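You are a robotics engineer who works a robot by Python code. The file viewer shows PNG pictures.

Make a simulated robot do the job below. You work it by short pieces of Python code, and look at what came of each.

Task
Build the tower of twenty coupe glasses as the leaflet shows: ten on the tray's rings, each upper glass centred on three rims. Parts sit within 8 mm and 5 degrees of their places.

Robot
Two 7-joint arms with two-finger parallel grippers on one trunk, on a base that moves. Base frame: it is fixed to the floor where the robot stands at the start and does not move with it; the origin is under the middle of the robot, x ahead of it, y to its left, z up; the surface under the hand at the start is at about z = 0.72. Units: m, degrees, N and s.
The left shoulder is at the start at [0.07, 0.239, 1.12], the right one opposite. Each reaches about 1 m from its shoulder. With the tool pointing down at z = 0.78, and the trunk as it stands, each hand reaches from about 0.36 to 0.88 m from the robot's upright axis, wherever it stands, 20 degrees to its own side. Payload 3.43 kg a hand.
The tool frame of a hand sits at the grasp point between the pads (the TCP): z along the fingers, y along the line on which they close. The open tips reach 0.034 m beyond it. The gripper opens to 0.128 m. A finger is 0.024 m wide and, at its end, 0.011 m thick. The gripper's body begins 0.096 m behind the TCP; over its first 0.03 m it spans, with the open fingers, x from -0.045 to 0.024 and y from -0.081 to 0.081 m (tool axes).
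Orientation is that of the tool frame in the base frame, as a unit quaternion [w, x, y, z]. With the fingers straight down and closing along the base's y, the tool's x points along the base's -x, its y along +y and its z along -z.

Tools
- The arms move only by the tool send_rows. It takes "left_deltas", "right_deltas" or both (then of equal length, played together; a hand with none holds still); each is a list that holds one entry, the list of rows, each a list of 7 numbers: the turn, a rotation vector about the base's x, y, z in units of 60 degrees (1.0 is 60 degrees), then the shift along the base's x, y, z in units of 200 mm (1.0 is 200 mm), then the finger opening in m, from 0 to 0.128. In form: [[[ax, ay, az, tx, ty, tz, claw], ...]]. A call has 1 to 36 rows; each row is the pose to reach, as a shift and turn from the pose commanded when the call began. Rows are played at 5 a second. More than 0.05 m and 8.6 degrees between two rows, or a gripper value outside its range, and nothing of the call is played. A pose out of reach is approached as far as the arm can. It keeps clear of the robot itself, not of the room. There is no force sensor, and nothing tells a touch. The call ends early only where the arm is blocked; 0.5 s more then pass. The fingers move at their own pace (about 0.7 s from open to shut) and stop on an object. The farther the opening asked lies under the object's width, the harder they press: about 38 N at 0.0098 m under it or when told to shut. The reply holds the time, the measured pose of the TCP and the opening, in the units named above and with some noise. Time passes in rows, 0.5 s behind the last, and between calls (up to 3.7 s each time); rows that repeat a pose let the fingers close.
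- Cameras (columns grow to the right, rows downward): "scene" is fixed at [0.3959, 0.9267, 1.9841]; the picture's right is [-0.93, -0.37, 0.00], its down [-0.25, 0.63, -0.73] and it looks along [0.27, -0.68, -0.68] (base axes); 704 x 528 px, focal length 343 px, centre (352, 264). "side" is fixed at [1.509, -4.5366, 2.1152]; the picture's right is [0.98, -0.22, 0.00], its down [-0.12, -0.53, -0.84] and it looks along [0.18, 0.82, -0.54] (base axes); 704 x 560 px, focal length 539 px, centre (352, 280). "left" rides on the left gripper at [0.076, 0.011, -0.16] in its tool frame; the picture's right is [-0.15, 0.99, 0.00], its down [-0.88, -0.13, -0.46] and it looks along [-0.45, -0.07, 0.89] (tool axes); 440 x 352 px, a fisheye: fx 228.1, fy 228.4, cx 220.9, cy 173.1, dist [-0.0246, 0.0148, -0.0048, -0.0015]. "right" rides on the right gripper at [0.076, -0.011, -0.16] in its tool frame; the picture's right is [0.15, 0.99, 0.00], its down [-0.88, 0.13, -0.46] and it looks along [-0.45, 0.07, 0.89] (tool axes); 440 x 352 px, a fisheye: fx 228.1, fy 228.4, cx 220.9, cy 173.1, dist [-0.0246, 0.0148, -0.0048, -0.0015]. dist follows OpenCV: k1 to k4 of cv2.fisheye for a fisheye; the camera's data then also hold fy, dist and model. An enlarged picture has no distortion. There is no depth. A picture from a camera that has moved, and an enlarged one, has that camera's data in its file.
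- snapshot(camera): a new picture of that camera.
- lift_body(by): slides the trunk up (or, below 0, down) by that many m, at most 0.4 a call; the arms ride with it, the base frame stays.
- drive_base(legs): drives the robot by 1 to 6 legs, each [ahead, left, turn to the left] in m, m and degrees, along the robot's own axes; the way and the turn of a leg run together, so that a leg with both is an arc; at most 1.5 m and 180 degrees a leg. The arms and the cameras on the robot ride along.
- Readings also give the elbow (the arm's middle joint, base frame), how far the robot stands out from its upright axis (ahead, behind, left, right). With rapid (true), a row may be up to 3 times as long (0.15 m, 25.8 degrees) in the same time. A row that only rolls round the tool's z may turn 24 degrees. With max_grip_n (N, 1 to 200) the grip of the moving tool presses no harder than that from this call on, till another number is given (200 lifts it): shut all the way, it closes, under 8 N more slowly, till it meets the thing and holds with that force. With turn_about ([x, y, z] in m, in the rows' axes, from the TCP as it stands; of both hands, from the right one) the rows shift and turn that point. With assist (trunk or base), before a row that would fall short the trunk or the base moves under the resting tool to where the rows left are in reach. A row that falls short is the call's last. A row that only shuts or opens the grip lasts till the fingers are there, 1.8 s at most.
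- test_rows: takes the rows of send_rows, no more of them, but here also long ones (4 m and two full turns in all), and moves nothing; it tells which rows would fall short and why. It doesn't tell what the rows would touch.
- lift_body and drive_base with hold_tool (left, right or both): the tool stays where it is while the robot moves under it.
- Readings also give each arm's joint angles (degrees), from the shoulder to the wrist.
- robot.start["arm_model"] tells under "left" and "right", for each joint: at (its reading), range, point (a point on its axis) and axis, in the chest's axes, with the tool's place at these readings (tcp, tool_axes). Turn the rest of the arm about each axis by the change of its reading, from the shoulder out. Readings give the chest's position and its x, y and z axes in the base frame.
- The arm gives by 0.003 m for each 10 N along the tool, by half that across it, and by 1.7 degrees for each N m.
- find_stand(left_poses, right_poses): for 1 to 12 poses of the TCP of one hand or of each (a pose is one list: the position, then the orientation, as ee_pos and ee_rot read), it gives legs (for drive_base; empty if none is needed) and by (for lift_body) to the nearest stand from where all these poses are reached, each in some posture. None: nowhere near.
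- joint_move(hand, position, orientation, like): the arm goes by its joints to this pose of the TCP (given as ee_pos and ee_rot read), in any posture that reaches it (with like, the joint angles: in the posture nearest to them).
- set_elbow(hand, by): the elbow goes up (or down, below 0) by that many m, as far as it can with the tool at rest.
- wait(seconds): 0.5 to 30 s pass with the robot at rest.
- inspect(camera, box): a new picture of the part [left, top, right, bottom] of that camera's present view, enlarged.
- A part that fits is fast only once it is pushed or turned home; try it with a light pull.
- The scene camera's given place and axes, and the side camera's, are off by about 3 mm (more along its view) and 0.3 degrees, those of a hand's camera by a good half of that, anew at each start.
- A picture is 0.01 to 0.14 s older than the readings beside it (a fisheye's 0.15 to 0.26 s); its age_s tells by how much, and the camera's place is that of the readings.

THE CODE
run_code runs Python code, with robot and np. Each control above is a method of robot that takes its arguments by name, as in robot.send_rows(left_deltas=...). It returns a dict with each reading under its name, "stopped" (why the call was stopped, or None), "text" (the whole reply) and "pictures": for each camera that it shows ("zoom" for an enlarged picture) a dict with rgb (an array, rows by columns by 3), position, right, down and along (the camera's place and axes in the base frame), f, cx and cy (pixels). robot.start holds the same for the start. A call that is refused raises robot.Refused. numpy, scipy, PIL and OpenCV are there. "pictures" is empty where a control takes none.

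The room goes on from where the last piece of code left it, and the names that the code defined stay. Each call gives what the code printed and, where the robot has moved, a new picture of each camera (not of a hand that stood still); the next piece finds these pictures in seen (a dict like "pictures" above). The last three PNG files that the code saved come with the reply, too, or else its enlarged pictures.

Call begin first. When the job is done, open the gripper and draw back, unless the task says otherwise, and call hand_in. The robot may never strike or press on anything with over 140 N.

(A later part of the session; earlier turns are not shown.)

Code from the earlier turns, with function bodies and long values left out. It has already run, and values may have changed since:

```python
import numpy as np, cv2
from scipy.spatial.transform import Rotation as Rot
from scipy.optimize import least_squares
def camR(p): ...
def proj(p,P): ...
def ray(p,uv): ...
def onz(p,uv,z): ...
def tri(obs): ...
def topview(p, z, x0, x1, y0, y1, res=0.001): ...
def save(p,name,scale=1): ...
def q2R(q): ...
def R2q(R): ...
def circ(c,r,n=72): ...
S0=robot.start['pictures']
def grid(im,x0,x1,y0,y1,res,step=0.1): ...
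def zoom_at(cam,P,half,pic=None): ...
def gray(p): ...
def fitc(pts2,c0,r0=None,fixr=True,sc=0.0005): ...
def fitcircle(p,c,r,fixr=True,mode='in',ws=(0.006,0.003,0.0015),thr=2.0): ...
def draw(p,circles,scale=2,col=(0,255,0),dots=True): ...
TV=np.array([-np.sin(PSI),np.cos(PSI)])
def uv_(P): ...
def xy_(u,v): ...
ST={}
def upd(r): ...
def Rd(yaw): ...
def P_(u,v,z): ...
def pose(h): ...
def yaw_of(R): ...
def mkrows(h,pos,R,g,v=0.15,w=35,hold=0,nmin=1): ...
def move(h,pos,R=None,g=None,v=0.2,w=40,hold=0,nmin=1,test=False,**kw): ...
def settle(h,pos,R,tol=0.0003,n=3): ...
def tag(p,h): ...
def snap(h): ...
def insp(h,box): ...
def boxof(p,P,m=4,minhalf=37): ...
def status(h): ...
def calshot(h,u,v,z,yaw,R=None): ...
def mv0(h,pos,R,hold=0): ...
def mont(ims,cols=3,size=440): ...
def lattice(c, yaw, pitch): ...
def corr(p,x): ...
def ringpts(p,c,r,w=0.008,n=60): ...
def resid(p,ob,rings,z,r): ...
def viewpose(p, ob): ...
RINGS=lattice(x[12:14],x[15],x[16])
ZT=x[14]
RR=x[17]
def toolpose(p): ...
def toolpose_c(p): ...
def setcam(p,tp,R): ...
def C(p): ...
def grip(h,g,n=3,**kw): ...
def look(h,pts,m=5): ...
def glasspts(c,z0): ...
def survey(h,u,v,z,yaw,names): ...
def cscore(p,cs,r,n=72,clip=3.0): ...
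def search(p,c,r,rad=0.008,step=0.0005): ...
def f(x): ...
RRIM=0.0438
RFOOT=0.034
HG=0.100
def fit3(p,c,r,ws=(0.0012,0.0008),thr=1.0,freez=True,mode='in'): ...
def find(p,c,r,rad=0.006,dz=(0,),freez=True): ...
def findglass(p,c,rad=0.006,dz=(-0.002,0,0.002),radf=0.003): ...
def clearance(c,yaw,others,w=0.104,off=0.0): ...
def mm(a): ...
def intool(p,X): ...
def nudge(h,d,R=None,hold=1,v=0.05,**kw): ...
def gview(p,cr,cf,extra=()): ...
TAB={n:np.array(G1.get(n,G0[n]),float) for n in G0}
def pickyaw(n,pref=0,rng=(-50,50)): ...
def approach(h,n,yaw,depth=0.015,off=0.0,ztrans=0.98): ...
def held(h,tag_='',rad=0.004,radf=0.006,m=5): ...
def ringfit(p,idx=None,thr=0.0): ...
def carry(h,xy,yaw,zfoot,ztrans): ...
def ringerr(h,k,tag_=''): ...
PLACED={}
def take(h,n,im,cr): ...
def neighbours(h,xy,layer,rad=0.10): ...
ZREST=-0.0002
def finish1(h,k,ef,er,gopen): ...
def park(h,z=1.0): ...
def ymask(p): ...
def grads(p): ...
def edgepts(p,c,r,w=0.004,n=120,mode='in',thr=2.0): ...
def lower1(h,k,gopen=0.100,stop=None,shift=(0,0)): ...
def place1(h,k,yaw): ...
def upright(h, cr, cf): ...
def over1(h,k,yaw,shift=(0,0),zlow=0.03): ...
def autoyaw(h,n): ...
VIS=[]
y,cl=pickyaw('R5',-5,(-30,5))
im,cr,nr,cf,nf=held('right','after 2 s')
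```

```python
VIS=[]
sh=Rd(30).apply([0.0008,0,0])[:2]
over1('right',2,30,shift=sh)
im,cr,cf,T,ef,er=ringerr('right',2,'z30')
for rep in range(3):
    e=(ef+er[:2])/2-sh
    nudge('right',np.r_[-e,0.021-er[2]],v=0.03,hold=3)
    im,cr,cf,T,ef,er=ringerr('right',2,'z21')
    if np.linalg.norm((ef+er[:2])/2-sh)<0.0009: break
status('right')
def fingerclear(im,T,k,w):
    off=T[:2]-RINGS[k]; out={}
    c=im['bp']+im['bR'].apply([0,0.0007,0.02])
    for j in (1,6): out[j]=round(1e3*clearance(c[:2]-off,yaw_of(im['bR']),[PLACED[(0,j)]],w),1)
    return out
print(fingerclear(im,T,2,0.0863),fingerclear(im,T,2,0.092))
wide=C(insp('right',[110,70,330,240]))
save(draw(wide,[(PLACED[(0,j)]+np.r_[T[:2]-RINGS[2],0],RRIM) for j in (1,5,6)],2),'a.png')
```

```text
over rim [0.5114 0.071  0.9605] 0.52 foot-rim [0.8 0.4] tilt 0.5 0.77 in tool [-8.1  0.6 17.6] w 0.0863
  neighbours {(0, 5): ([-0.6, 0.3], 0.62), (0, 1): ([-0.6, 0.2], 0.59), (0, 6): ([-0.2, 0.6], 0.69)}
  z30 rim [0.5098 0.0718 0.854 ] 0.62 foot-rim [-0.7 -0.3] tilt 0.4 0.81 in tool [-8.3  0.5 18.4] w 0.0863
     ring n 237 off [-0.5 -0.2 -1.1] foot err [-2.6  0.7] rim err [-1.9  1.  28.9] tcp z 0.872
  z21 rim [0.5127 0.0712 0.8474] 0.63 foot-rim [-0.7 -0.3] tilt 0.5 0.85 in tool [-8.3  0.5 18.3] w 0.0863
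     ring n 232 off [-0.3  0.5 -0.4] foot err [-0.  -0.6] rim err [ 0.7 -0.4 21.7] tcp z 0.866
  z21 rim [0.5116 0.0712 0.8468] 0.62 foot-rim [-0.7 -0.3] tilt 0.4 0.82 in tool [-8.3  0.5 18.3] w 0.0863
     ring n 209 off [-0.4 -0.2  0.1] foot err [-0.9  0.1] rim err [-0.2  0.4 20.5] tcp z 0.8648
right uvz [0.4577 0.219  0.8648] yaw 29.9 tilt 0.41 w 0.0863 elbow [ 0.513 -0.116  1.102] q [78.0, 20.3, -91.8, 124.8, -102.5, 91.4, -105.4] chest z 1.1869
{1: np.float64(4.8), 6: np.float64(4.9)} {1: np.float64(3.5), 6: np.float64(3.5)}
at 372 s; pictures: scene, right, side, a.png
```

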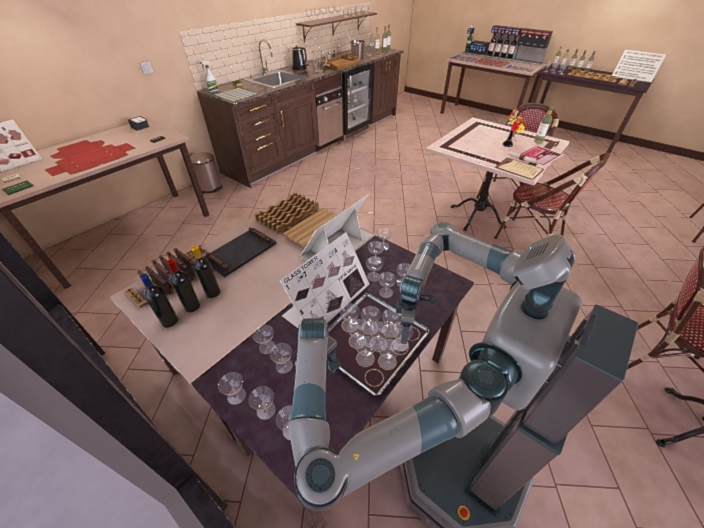

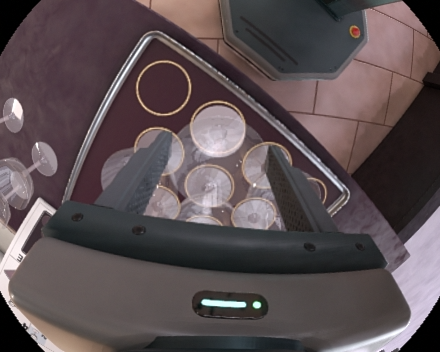

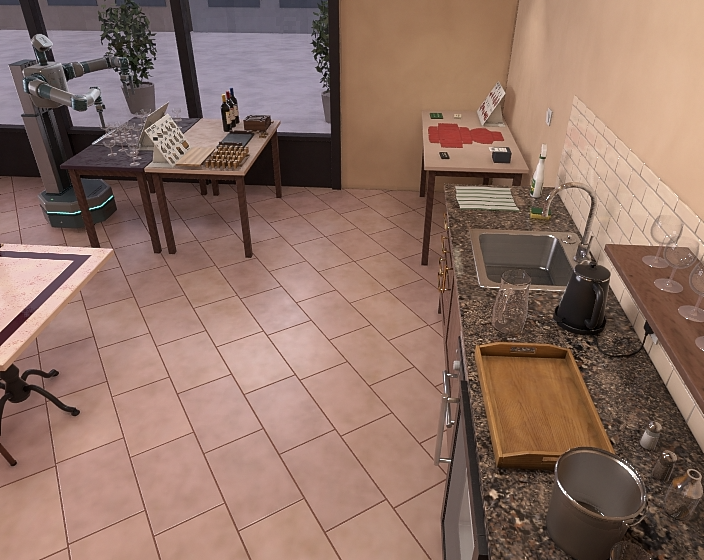

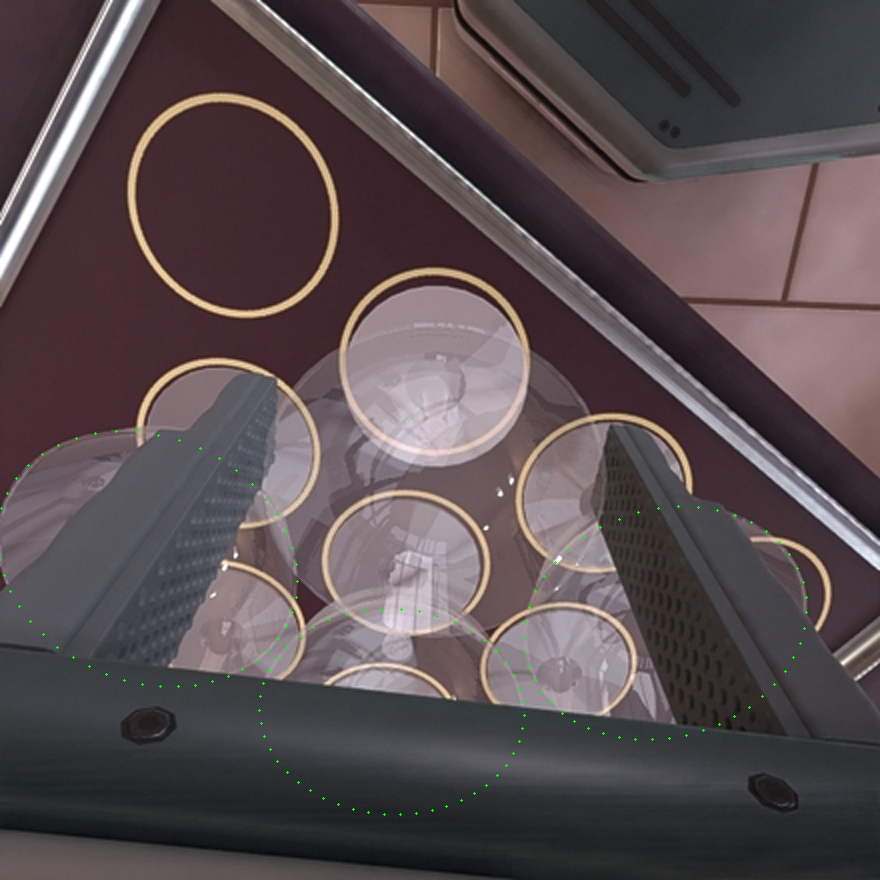

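```python
RETREAT=np.zeros(3)
def finish1(h,k,ef,er,gopen):
    nudge(h,np.r_[-ef*0.5,ZREST-0.0004-er[2]],v=0.015,hold=3)
    im,cr,cf,T,ef,er=ringerr(h,k,'touch')
    for rep in range(2):
        if er[2]<0.0005: break
        z0=er[2]; nudge(h,[0,0,-0.001],v=0.015,hold=3); im,cr,cf,T,ef,er=ringerr(h,k,'touch')
        if z0-er[2]<0.00025 and er[2]<0.001: break
    if er[2]>0.0012: VIS.append(gview(im,cr,cf,[(T,RR)])); raise RuntimeError('not down')
    grip(h,gopen,n=4)
    im,cr,cf,T,ef,er=ringerr(h,k,'released'); VIS.append(gview(im,cr,cf,[(T,RR)]))
    PLACED[(0,k)]=np.r_[RINGS[k]+(ef+er[:2])/2,ZT+HG+ZREST]
    nudge(h,RETREAT+[0,0,0.03],v=0.03,hold=0)
    p,_=pose(h); move(h,[p[0],p[1],0.98]); status(h)
RETREAT=Rd(30).apply([0.005,0,0])
lower1('right',2,gopen=0.0925,shift=sh)
RETREAT=np.zeros(3)
upd(robot.wait(seconds=0.5))
nb=neighbours('right',RINGS[2]+[0.011,0],0,0.12)
print({key:(mm(c-PLACED[key])[:2].tolist(),float(round(n,2))) for key,(c,n,p) in nb.items()})
wide=C(insp('right',[130,60,310,240])); y,n=ringfit(wide); print(mm(y))
save(draw(wide,[(c+y,RRIM) for c in PLACED.values()],2),'a.png')
```

```text
z30 rim [0.5116 0.0712 0.8468] 0.61 foot-rim [-0.7 -0.3] tilt 0.4 0.78 in tool [-8.3  0.5 18.3] w 0.0863
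     ring n 219 off [-0.4 -0.2  0.2] foot err [-0.9  0.1] rim err [-0.2  0.4 20.5] tcp z 0.8648
  z10 rim [0.5112 0.0706 0.8365] 0.53 foot-rim [0. 0.] tilt 0.0 0.00 in tool [-8.3  0.5 18.2] w 0.0863
     ring n 182 off [0.7 0.5 0.6] foot err [-1.7 -0.9] rim err [-1.7 -0.9  9.8] tcp z 0.8544
  z2 rim [0.5116 0.0716 0.8285] 0.57 foot-rim [-0.7 -0.3] tilt 0.4 0.34 in tool [-8.3  0.5 18.3] w 0.0863
     ring n 172 off [-0.3  0.8 -0.6] foot err [-1.  -0.5] rim err [-0.3 -0.3  2.9] tcp z 0.8463
  touch rim [0.5123 0.0718 0.8266] 0.64 foot-rim [-0.1  0. ] tilt 0.0 0.53 in tool [-8.2  0.5 17.9] w 0.0863
     ring n 213 off [-0.   0.7  0.3] foot err [0.1 0.1] rim err [0.2 0.  0.2] tcp z 0.8443
  released rim [0.5125 0.0712 0.826 ] 0.61 foot-rim [-0.1  0.1] tilt 0.1 0.59 in tool [-8.1  1.1 17.1] w 0.0922
     ring n 212 off [ 0.1  0.2 -0.3] foot err [0.1 0.1] rim err [ 0.2 -0.   0.1] tcp z 0.8431
right uvz [0.4547 0.2187 0.9789] yaw 29.9 tilt 0.51 w 0.0922 elbow [ 0.52  -0.114  1.177] q [87.7, 19.9, -82.5, 126.9, -87.5, 96.5, -102.9] chest z 1.1869
{(0, 5): ([0.4, 0.7], 0.44), (0, 1): ([0.0, 0.3], 0.57), (0, 6): ([0.5, 0.5], 0.68), (0, 2): ([0.3, 0.6], 0.67)}
[0.2 0.3 0.4]
at 382 s; pictures: scene, right, side, a.png
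```

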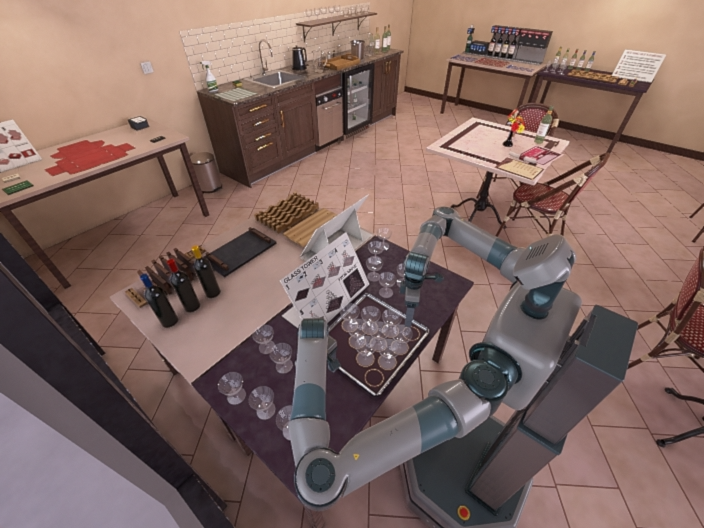

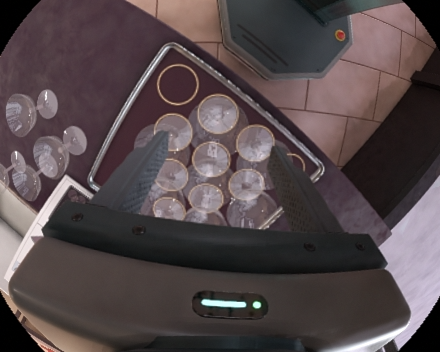

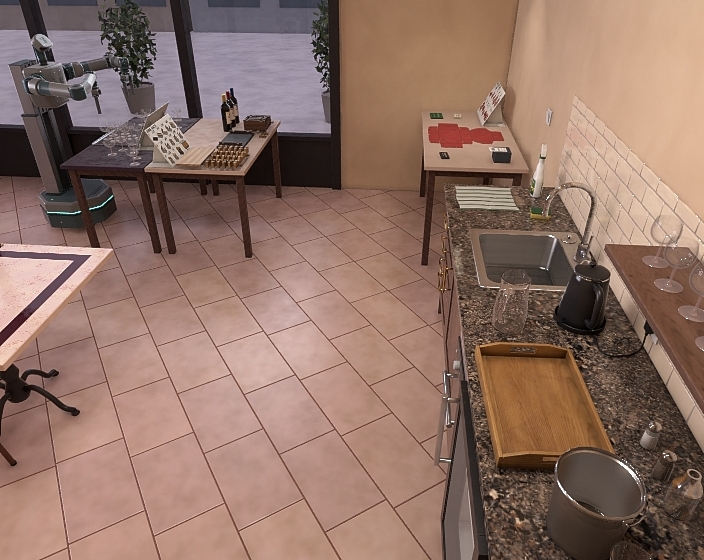

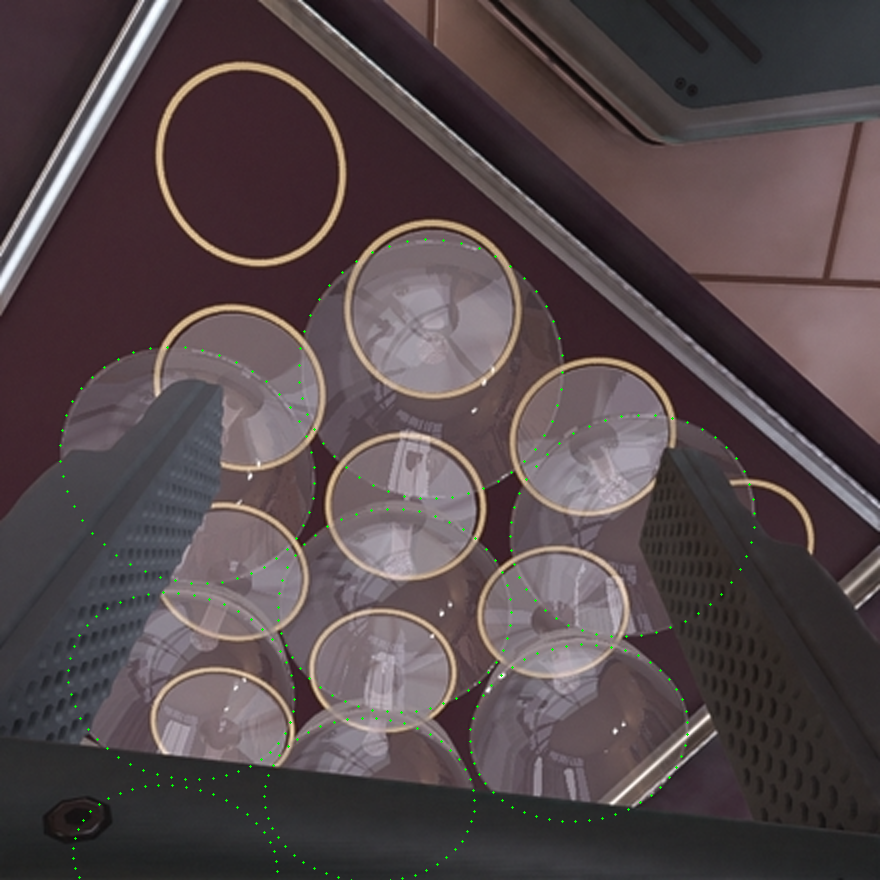

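```python
VIS=[]
y,cl=autoyaw('right','R4'); print('yaw',y,cl); assert cl>0.01
im,cr,cf=approach('right','R4',y); take('right','R4',im,cr)
place1('right',3,55)
park('right')
y,cl=autoyaw('left','L5'); print('yaw',y,cl); assert cl>0.01
im,cr,cf=approach('left','L5',y); take('left','L5',im,cr)
place1('left',0,-55)
save(mont(VIS,4,400),'a.png')
```

```text
yaw -55 0.01971001098724668
R4 hover: rim [ 0.598  -0.309   0.8191] 0.82 foot-rim [ 0.2 -0.1] 1.00 in tool [-0.5 -1.  94.7]
R4 hover: rim [ 0.5984 -0.3089  0.8204] 0.88 foot-rim [0.2 0. ] 0.99 in tool [-1.   1.  49.1]
  down: rim [ 0.5989 -0.3099  0.8201] 0.89 foot-rim [ 0.1 -0.2] 1.00 in tool [ 0.3 -1.2 19.3]
  down: rim [ 0.5985 -0.3093  0.8194] 0.91 foot-rim [-0.1 -0.1] 0.99 in tool [-0.1 -0.  19.1]
  lifted rim [ 0.5987 -0.3088  0.8345] 0.87 foot-rim [0.2 0. ] tilt 0.1 1.00 in tool [-0.   0.8 18.9] w 0.0874
  over rim [ 0.485  -0.0153  0.9583] 0.59 foot-rim [-0.6 -0.1] tilt 0.4 0.76 in tool [-1.   1.3 20.5] w 0.0874
  neighbours {(0, 6): ([-1.0, -0.9], 0.6), (0, 2): ([-1.0, -0.9], 0.43)}
  z30 rim [ 0.484  -0.0178  0.858 ] 0.62 foot-rim [-0.4  0.6] tilt 0.4 0.85 in tool [-0.   0.8 19.3] w 0.0874
     ring n 197 off [-0.4 -1.2  0.4] foot err [0.2 0.5] rim err [ 0.6 -0.1 31.5] tcp z 0.8775
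  z10 rim [ 0.4831 -0.017   0.8372] 0.63 foot-rim [-0.6  0.6] tilt 0.5 0.35 in tool [-0.   0.8 18.9] w 0.0874
     ring n 136 off [-0.5  0.3  0.5] foot err [-0.9 -0.2] rim err [-0.3 -0.8 10.5] tcp z 0.8559
  z2 rim [ 0.4841 -0.0175  0.8276] 0.65 foot-rim [-0.4  0.4] tilt 0.3 0.46 in tool [-0.   0.8 19. ] w 0.0874
     ring n 97 off [-0.4 -0.2 -0.3] foot err [ 0.2 -0.5] rim err [ 0.6 -0.9  1.7] tcp z 0.8468
  touch rim [ 0.4836 -0.0177  0.8263] 0.70 foot-rim [-0.5  0.3] tilt 0.3 0.56 in tool [-0.1  0.8 19. ] w 0.0874
     ring n 110 off [-0.4 -0.4 -0.2] foot err [-0.4 -0.5] rim err [ 0.1 -0.8  0.3] tcp z 0.8454
  released rim [ 0.4828 -0.0164  0.8265] 0.74 foot-rim [-0. -0.] tilt 0.0 0.51 in tool [ 0.3  1.2 18.4] w 0.0995
     ring n 167 off [-0.9  0.6  0.2] foot err [-0.2 -0.6] rim err [-0.2 -0.5  0.1] tcp z 0.8443
right uvz [0.4632 0.1314 0.9792] yaw 55.1 tilt 0.11 w 0.0995 elbow [ 0.482 -0.202  1.173] q [86.6, 33.2, -80.6, 132.3, -87.3, 97.4, -136.0] chest z 1.1897
yaw 40 0.018427315652610646
L5 hover: rim [0.7401 0.4391 0.8197] 0.91 foot-rim [ 0.2 -0.4] 0.97 in tool [ 0.9  1.1 94.6]
L5 hover: rim [0.7405 0.4382 0.8203] 0.84 foot-rim [ 0.1 -0.2] 1.00 in tool [ 0.3 -1.2 48.9]
  down: rim [0.7406 0.4386 0.8186] 0.84 foot-rim [ 0.1 -0. ] 0.99 in tool [ 0.8  1.1 19.3]
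  down: rim [0.7399 0.4392 0.8207] 0.84 foot-rim [-0.1 -0. ] 0.98 in tool [-1.  -1.  18.6]
  down: rim [0.7407 0.439  0.8204] 0.83 foot-rim [ 0.  -0.1] 0.99 in tool [-0.1 -0.3 18.2]
  lifted rim [0.7393 0.4402 0.8358] 0.76 foot-rim [ 0.2 -0.1] tilt 0.1 1.00 in tool [ 0.5  0.6 18.6] w 0.0864
  over rim [0.5691 0.2453 0.9595] 0.74 foot-rim [-0.7  0.1] tilt 0.4 0.86 in tool [ 0.4  0.6 19.5] w 0.0864
  neighbours {(0, 4): ([1.3, 0.2], 0.61), (0, 1): ([1.3, 0.2], 0.61)}
  z30 rim [0.5683 0.245  0.8565] 0.66 foot-rim [ 0.1 -0.2] tilt 0.2 0.78 in tool [ 0.5  0.6 19.3] w 0.0864
     ring n 197 off [-0.3 -1.4 -0.5] foot err [-0.2  0.1] rim err [-0.3  0.4 30.9] tcp z 0.8764
  z10 rim [0.5694 0.2463 0.8354] 0.67 foot-rim [ 0.3 -0.1] tilt 0.2 0.41 in tool [ 0.4  0.6 19.5] w 0.0864
     ring n 149 off [0.6 0.1 0.4] foot err [0.2 0.2] rim err [-0.1  0.3  8.8] tcp z 0.8557
  z2 rim [0.5692 0.2463 0.8296] 0.69 foot-rim [0.2 0. ] tilt 0.1 0.44 in tool [ 0.5  0.6 19.3] w 0.0864
     ring n 157 off [0.7 0.  0.2] foot err [-0.1  0.2] rim err [-0.4  0.2  3.3] tcp z 0.8498
  touch rim [0.5691 0.2454 0.8259] 0.70 foot-rim [0.2 0.2] tilt 0.2 0.50 in tool [ 0.5  0.6 19.1] w 0.0864
     ring n 149 off [ 0.5 -0.6 -0.2] foot err [-0.1  0.2] rim err [-0.3  0.1 -0. ] tcp z 0.8448
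  released rim [0.569 0.245 0.826] 0.73 foot-rim [-0. -0.] tilt 0.0 0.59 in tool [ 0.5  0.4 18.4] w 0.1002
     ring n 195 off [ 0.4 -1.2  0.1] foot err [-0.3  0.2] rim err [-0.3  0.2 -0.2] tcp z 0.8442
left uvz [0.4658 0.408  0.9799] yaw -55.0 tilt 0.23 w 0.1002 elbow [0.443 0.744 1.176] q [86.4, 41.7, -80.6, 134.8, -87.3, 97.1, -142.1] chest z 1.1915
at 451 s; pictures: scene, right, left, side, a.png
```

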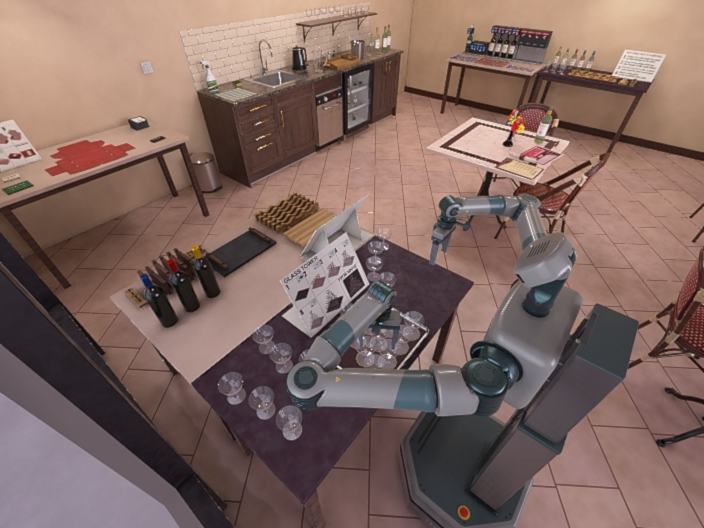

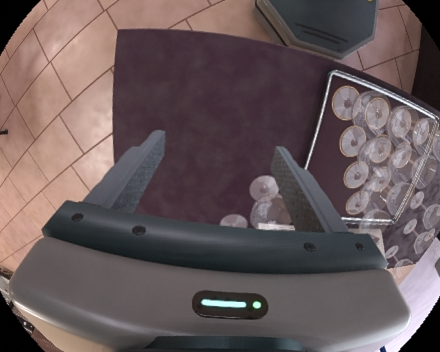

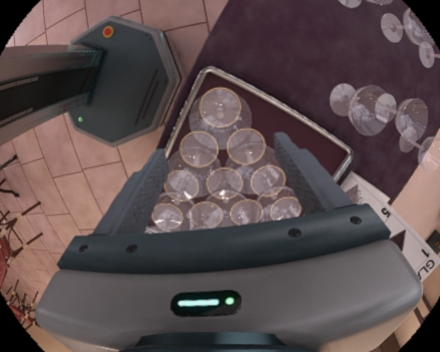

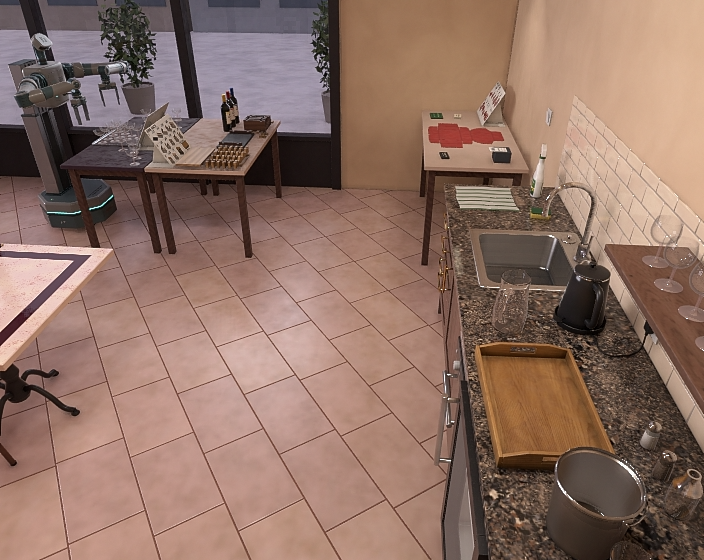

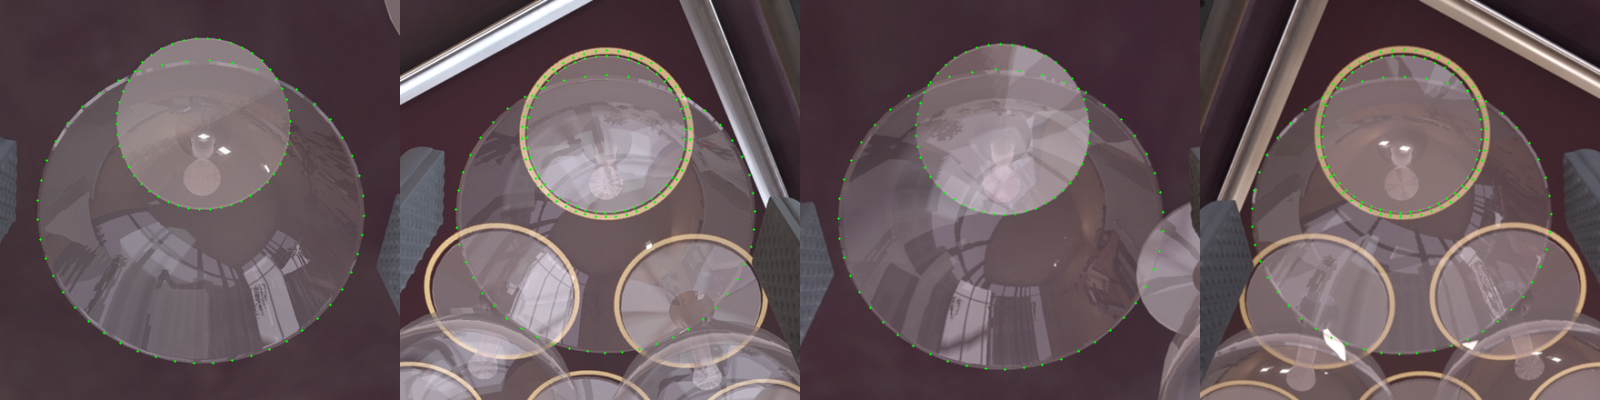

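```python
move('left',P_(0.60,0.28,1.03),Rd(0),g=0.128); upd(robot.wait(seconds=0.6))
s=C(snap('left')); allp=np.concatenate([glasspts(c,ZT) for c in RINGS])
wide=C(insp('left',boxof(s,allp,2))); y,n=ringfit(wide); print('ring off',mm(y),n)
for k in range(10):
    c=PLACED[(0,k)]+y; p=C(insp('left',boxof(s,glasspts(c,ZT),3)))
    cr,nr=find(p,c,RRIM,0.003,freez=True)
    print(k,'rim minus ring',mm(cr-y-np.r_[RINGS[k],ZT+HG]),'%.2f'%nr,'stored',mm(PLACED[(0,k)][:2]-RINGS[k]))
save(draw(wide,[(c+y,RRIM) for c in PLACED.values()],2),'a.png')
move('left',P_(0.56,0.28,1.06),Rot.from_rotvec(np.radians(-38)*np.r_[TV,0])*Rd(0),w=25); upd(robot.wait(seconds=0.6)); status('left')
s=C(snap('left')); lp=np.array([P_(0.946,0.43,0.985),P_(0.946,0.01,0.985),P_(0.794,0.43,0.72),P_(0.794,0.01,0.72)])
p=insp('left',boxof(s,lp,2)); save(np.rot90(p['rgb'],2),'b.png',2)
move('left',P_(0.56,0.40,1.06),Rd(0),w=25); status('left')
```

```text
ring off [-1.1 -1.1 -0.6] 484
0 rim minus ring [0.3 0.1 0.8] 0.86 stored [-0.3  0.2]
1 rim minus ring [ 0.8 -0.1  1.4] 0.89 stored [ 0.1 -0.2]
2 rim minus ring [ 0.8  0.7 -0.1] 0.77 stored [0.1 0. ]
3 rim minus ring [0.4 0.3 1.3] 0.88 stored [-0.2 -0.5]
4 rim minus ring [ 0.7 -0.3  0.8] 0.77 stored [ 0.2 -0.3]
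5 rim minus ring [ 1.3 -0.3  0.2] 0.70 stored [ 0.9 -0.6]
6 rim minus ring [0.1 1.3 1. ] 0.76 stored [-0.5  0.6]
7 rim minus ring [0.4 0.1 1.2] 0.73 stored [ 0.1 -0. ]
8 rim minus ring [0.6 0.9 0.7] 0.80 stored [0.3 0.6]
9 rim minus ring [0.6 0.1 0.2] 0.69 stored [0. 0.]
left uvz [0.5608 0.2807 1.0599] yaw 0.2 tilt 37.64 w 0.1282 elbow [0.511 0.604 1.274] q [101.7, 20.9, -91.3, 133.6, -115.2, 99.2, -68.9] chest z 1.1928
left uvz [0.5594 0.4012 1.0596] yaw 0.3 tilt 0.57 w 0.1282 elbow [0.456 0.723 1.254] q [99.6, 38.5, -84.8, 115.9, -78.8, 96.1, -101.5] chest z 1.1905
at 460 s; pictures: scene, left, side, a.png, b.png
```

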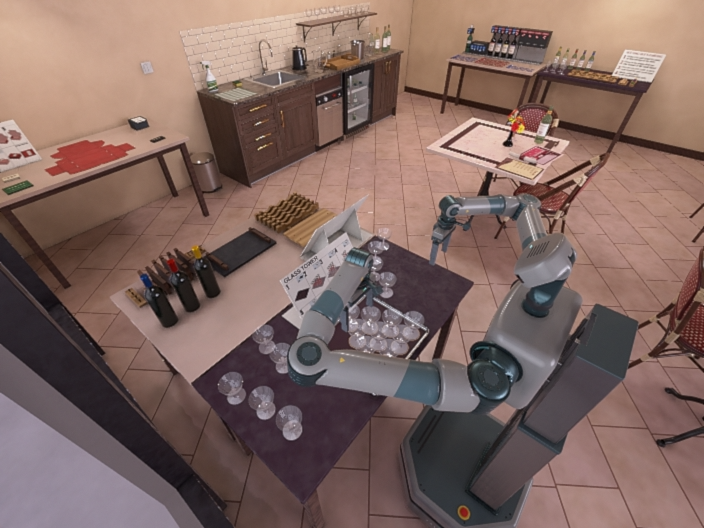

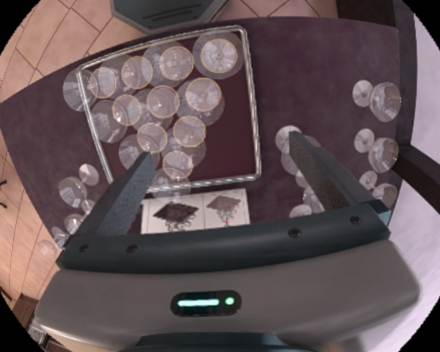

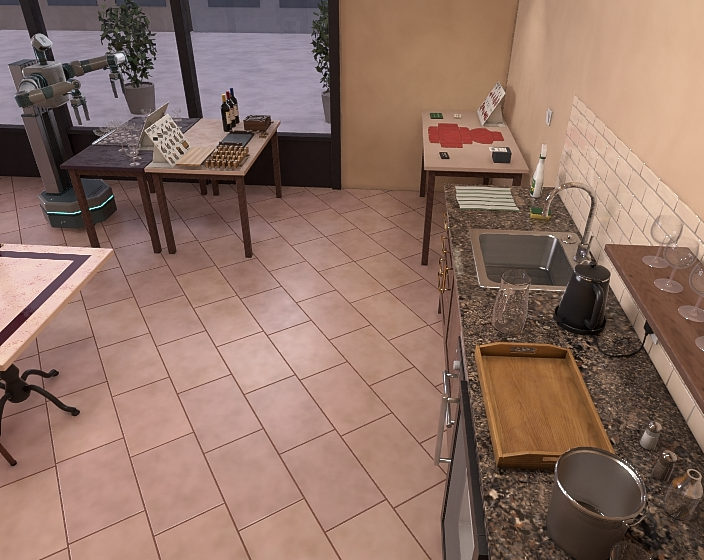

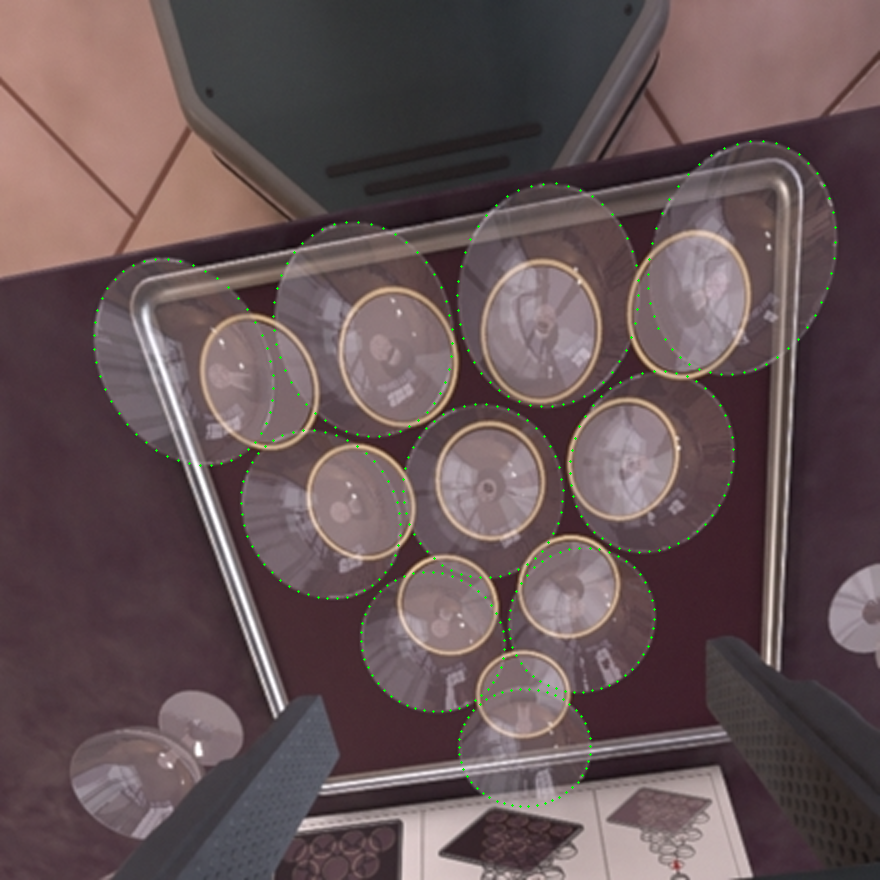

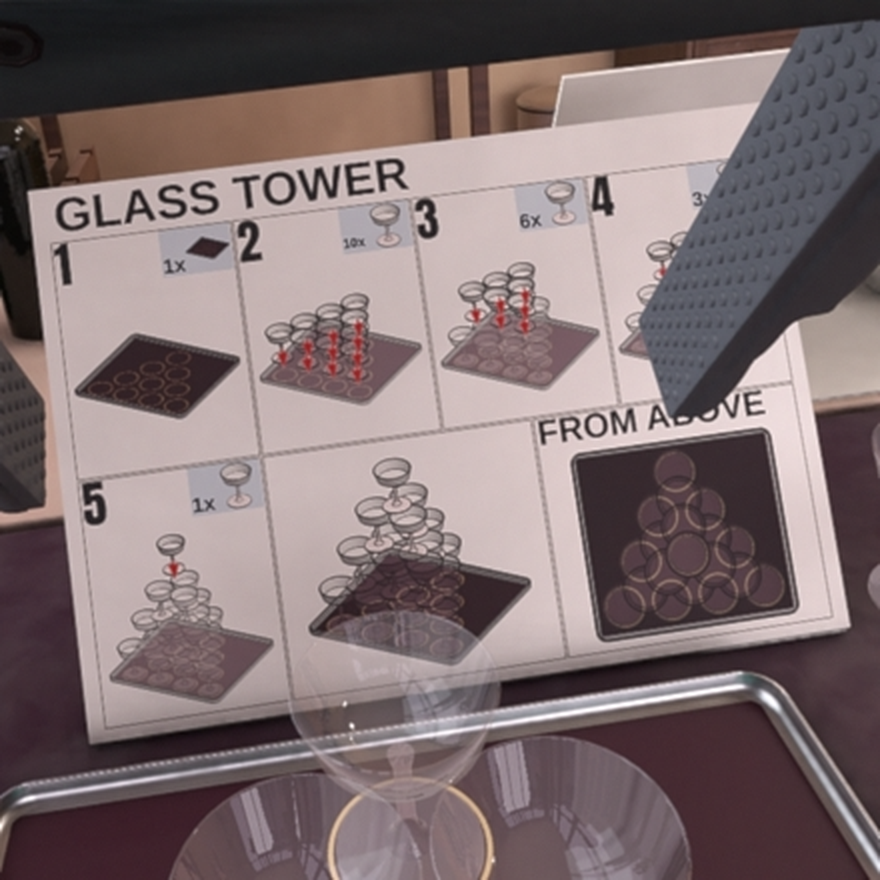

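```python
SUP={(1,0):[(0,0),(0,1),(0,4)],(1,1):[(0,1),(0,2),(0,5)],(1,2):[(0,2),(0,3),(0,6)],(1,3):[(0,4),(0,5),(0,7)],(1,4):[(0,5),(0,6),(0,8)],(1,5):[(0,7),(0,8),(0,9)],
     (2,0):[(1,0),(1,1),(1,3)],(2,1):[(1,1),(1,2),(1,4)],(2,2):[(1,3),(1,4),(1,5)],(3,0):[(2,0),(2,1),(2,2)]}
NOM={(0,k):np.r_[RINGS[k],ZT+HG] for k in range(10)}
for key in sorted(SUP): NOM[key]=np.mean([NOM[s] for s in SUP[key]],0)+[0,0,HG]
def supportfit(p,keys,y0=np.zeros(3),rad=0.004):
    cs=np.array([PLACED[k] for k in keys]); g=np.arange(-rad,rad+1e-9,0.0005); X,Y=np.meshgrid(g,g)
    best=None; d=cs.mean(0)-p['position']; d/=d[2]
    for dz in (-0.002,0,0.002):
        D=np.stack([X.ravel(),Y.ravel(),np.zeros(X.size)],-1)+y0+d*dz
        sc=sum(cscore(p,c+D,RRIM) for c in cs); i=sc.argmax()
        if best is None or sc[i]>best[0]: best=(sc[i],D[i])
    y=best[1].copy()
    for w in (0.0012,0.0008):
        es=[edgepts(p,c+y,RRIM,w,n=160,thr=0.8) for c in cs]
        f=lambda y: np.concatenate([np.hypot(*(onz(p,e,c[2]+y[2])[:,:2]-c[:2]-y[:2]).T)-RRIM for e,c in zip(es,cs) if len(e)])
        y=least_squares(f,y,loss='cauchy',f_scale=0.0002,x_scale=0.001).x
    return y,(np.abs(f(y))<0.0004).sum()/160/len(cs)
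def uperr(h,key,tag_=''):
    im,cr,nr,cf,nf=held(h,tag_,rad=0.003,radf=0.0025,m=4)
    s=C(snap(h)); pts=np.concatenate([circ(PLACED[k],0.046,24) for k in SUP[key]])
    wide=C(insp(h,boxof(s,pts,3)))
    yr,n=ringfit(wide)
    ys,ns=supportfit(wide,SUP[key])
    T=NOM[key].copy(); T[2]=np.mean([PLACED[k][2] for k in SUP[key]]); T+=ys
    ef=cf[:2]-T[:2]; er=cr-[0,0,HG]-T
    print('     supports off',mm(ys),'%.2f'%ns,'rings off',mm(yr),n,'| foot err',mm(ef),'rim err',mm(er),'tcp z',ST[h+'_ee_pos'][2])
    global LAST
    LAST=[gview(im,cr,cf),draw(wide,[(PLACED[k]+ys,RRIM) for k in SUP[key]]+[(cf,RFOOT)],1)]
    if nr<0.25 or ns<0.25 or np.linalg.norm(ys)>0.005 or (n>80 and np.linalg.norm(ys-yr)>0.003):
        VIS.extend(LAST); raise RuntimeError('poor fit')
    if nf<0.25: ef=er[:2].copy()
    return cr,cf,ef,er
def overU(h,key,yaw):
    zs=NOM[key][2]-HG; zt=zs+0.135 if any(k[0]==key[0] for k in PLACED) else zs+0.05
    carry(h,NOM[key][:2],yaw,zt,zt)
    cr,cf,ef,er=uperr(h,key,'over')
    if np.linalg.norm((cf-cr)[:2])>0.003: VIS.extend(LAST); raise RuntimeError('tilted')
    R=upright(h,cr,cf)
    nb=neighbours(h,NOM[key][:2],key[0])
    if nb: print('  neighbours',{k:(mm(c-PLACED[k])[:2].tolist(),float(round(n,2))) for k,(c,n,p) in nb.items()})
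    for k,(c,n,p) in nb.items():
        if n>0.3 and np.linalg.norm((c-PLACED[k])[:2])>0.004: raise RuntimeError('neighbour off')
    e=er[:2]
    if np.linalg.norm(e)>0.002: nudge(h,np.r_[-e,0],R); e=np.zeros(2)
    nudge(h,np.r_[-e,0.03-er[2]],R,v=0.08,hold=2)
def lowerU(h,key):
    cr,cf,ef,er=uperr(h,key,'z30')
    for zt in (0.010,0.003):
        if er[2]<zt-0.003: continue
        for rep in range(3):
            e=(ef+er[:2])/2
            if np.linalg.norm(e)>0.006 or np.linalg.norm(ef-er[:2])>0.003: VIS.extend(LAST); raise RuntimeError('far off')
            nudge(h,np.r_[-e,zt-er[2]],v=0.03,hold=3)
            cr,cf,ef,er=uperr(h,key,'z%.0f'%(zt*1e3))
            if np.linalg.norm((ef+er[:2])/2)<(0.002 if zt>0.005 else 0.001): break
    return cr,cf,ef,er
VIS=[]
y,cl=autoyaw('left','L6'); print('yaw',y,cl); assert cl>0.01
im,cr,cf=approach('left','L6',y); take('left','L6',im,cr)
overU('left',(1,5),0); cr,cf,ef,er=lowerU('left',(1,5))
save(mont(LAST,2,700),'a.png')
save(zoom_at('side',NOM[(1,5)]-[0,0,0.1],26,S0['side']),'b.png')
```

```text
yaw 15 0.0748140338283364
L6 hover: rim [0.7768 0.542  0.8203] 0.79 foot-rim [ 0.  -0.2] 0.99 in tool [ 0.7 -0.4 92.6]
L6 hover: rim [0.7771 0.5424 0.8195] 0.82 foot-rim [ 0.1 -0. ] 0.99 in tool [-0.7  0.1 48.9]
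  down: rim [0.7764 0.5428 0.8187] 0.82 foot-rim [0.  0.1] 0.98 in tool [-0.3 -0.3 20.7]
  lifted rim [0.7769 0.5418 0.836 ] 0.78 foot-rim [ 0. -0.] tilt 0.0 1.00 in tool [ 0.   0.6 19.1] w 0.0874
  over rim [0.7035 0.057  0.9762] 0.57 foot-rim [ 1.  -0.8] tilt 0.7 0.82 in tool [-0.   0.6 19.2] w 0.0874
     supports off [ 0.7 -0.1  0.4] 0.73 rings off [ 0.6 -0.2 -0.3] 198 | foot err [ 0.6 -1.1] rim err [-0.4 -0.4 50.2] tcp z 0.9958
  z30 rim [0.7029 0.0578 0.9553] 0.63 foot-rim [0.5 0.3] tilt 0.3 0.74 in tool [-0.1  0.6 19.4] w 0.0874
     supports off [-0.3 -0.6 -0. ] 0.76 rings off [-0.4 -0.6 -0.6] 208 | foot err [0.5 1.2] rim err [ 0.   0.9 29.7] tcp z 0.9748
  z10 rim [0.7042 0.0558 0.9367] 0.59 foot-rim [0.5 0.1] tilt 0.3 0.81 in tool [-0.1  0.6 19.4] w 0.0874
     supports off [ 0.6 -0.8  0.5] 0.80 rings off [ 0.5 -0.9  0. ] 213 | foot err [ 0.8 -0.8] rim err [ 0.3 -0.9 10.5] tcp z 0.9571
  z3 rim [0.7026 0.0569 0.9285] 0.59 foot-rim [0.5 0.1] tilt 0.3 0.82 in tool [-0.1  0.6 19.4] w 0.0874
     supports off [ 0.  -0.6  0.2] 0.79 rings off [-0.1 -0.6 -0.3] 221 | foot err [-0.1  0.1] rim err [-0.6  0.   2.7] tcp z 0.9479
at 487 s; pictures: scene, left, side, a.png, b.png
```

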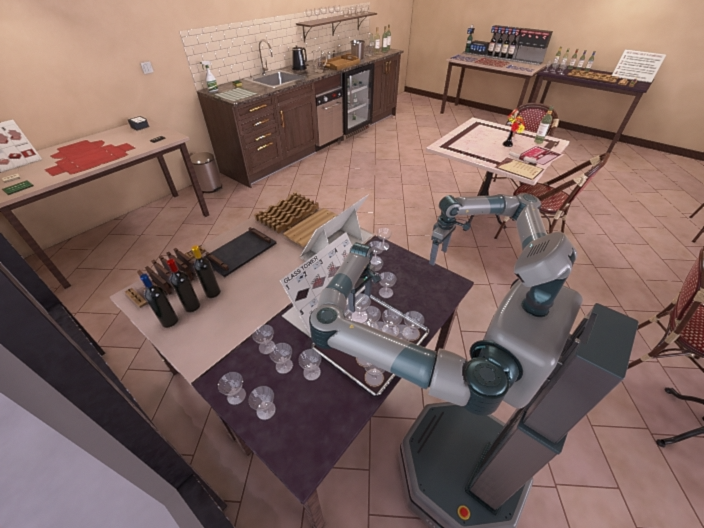

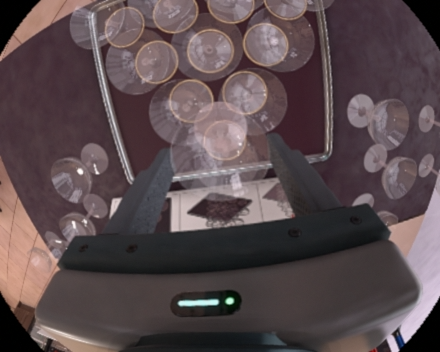

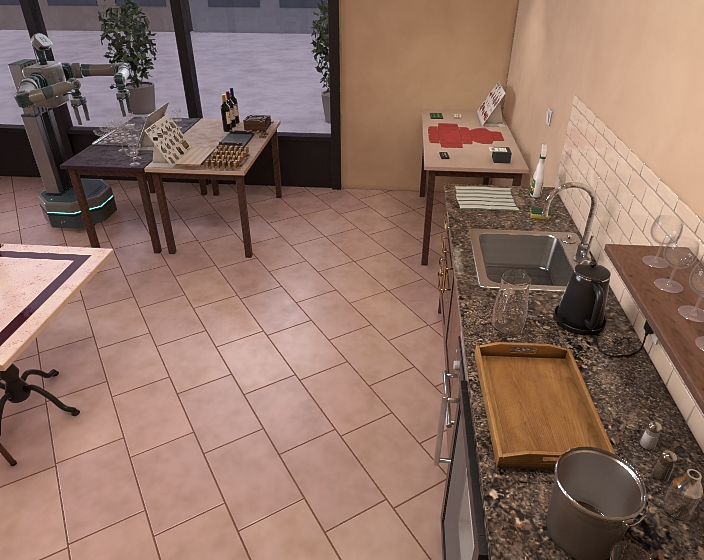

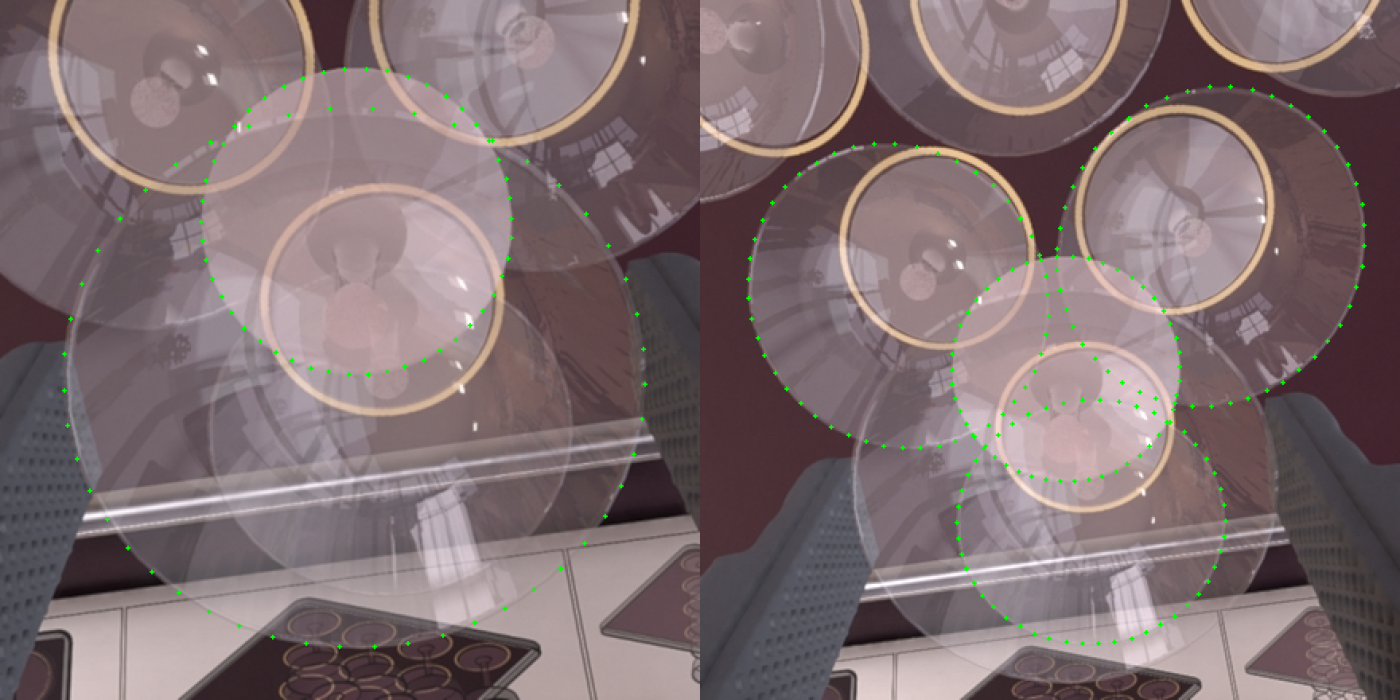

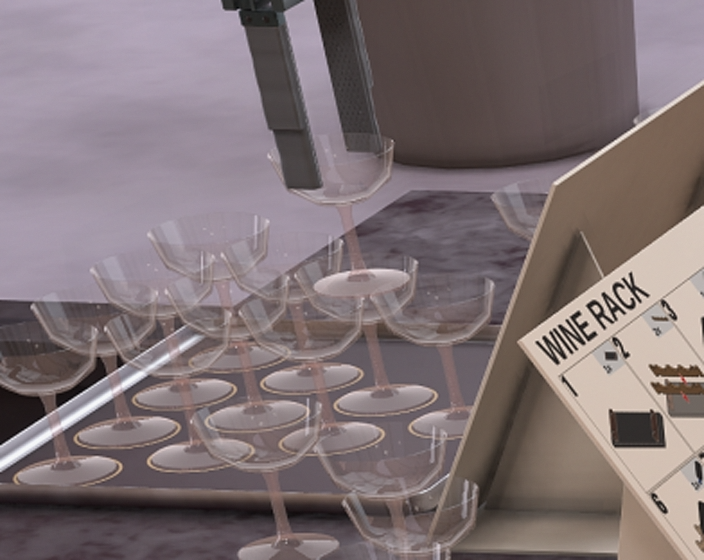

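```python
def finishU(h,key,ef,er,zup):
    nudge(h,np.r_[-ef*0.5,-0.0002-er[2]],v=0.012,hold=3)
    cr,cf,ef,er=uperr(h,key,'touch')
    for rep in range(3):
        if er[2]<0.0003: break
        z0=er[2]; nudge(h,[0,0,-0.0007],v=0.012,hold=3); cr,cf,ef,er=uperr(h,key,'touch')
        if z0-er[2]<0.0002 and er[2]<0.0008: break
    if er[2]>0.001 or np.linalg.norm(ef)>0.003: VIS.extend(LAST); raise RuntimeError('not down')
    grip(h,0.102,n=4)
    cr,cf,ef,er=uperr(h,key,'released'); VIS.extend(LAST)
    zs=np.mean([PLACED[k][2] for k in SUP[key]])
    PLACED[key]=np.r_[NOM[key][:2]+er[:2],zs+HG+np.clip(er[2],-0.0004,0.0001)]
    nudge(h,[0,0,0.03],v=0.04,hold=0)
    p,_=pose(h); move(h,[p[0],p[1],zup],v=0.12); status(h)
VIS=[]
finishU('left',(1,5),ef,er,1.06)
park('left',1.06)
save(mont(VIS,2,600),'a.png')
save(zoom_at('side',NOM[(1,5)]-[0,0,0.1],26,S0['side']),'b.png')
```

```text
touch rim [0.7029 0.0563 0.9261] 0.58 foot-rim [0.5 0.2] tilt 0.3 0.83 in tool [-0.1  0.6 19.4] w 0.0874
     supports off [-0.1 -0.8  0.1] 0.77 rings off [-0.2 -0.9 -0.4] 202 | foot err [ 0.3 -0.2] rim err [-0.2 -0.3  0.3] tcp z 0.9463
  touch rim [0.7035 0.0577 0.9264] 0.57 foot-rim [0.5 0.2] tilt 0.3 0.82 in tool [-0.1  0.6 19.4] w 0.0874
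     supports off [0.5 0.  0.6] 0.76 rings off [0.4 0.1 0.1] 210 | foot err [0.4 0.3] rim err [-0.2  0.2  0.3] tcp z 0.9464
  released rim [0.7042 0.0578 0.9262] 0.62 foot-rim [-0.1 -0. ] tilt 0.1 0.86 in tool [-1.1  0.9 19.2] w 0.1023
     supports off [ 0.6 -0.   0.6] 0.75 rings off [0.5 0.1 0.2] 211 | foot err [0.3 0.3] rim err [ 0.4  0.3 -0.1] tcp z 0.9459
left uvz [0.6513 0.2705 1.0608] yaw -0.4 tilt 0.41 w 0.1023 elbow [0.517 0.582 1.253] q [97.9, 17.6, -85.1, 89.9, -82.4, 97.3, -107.3] chest z 1.1933
at 498 s; pictures: scene, left, side, a.png, b.png
```

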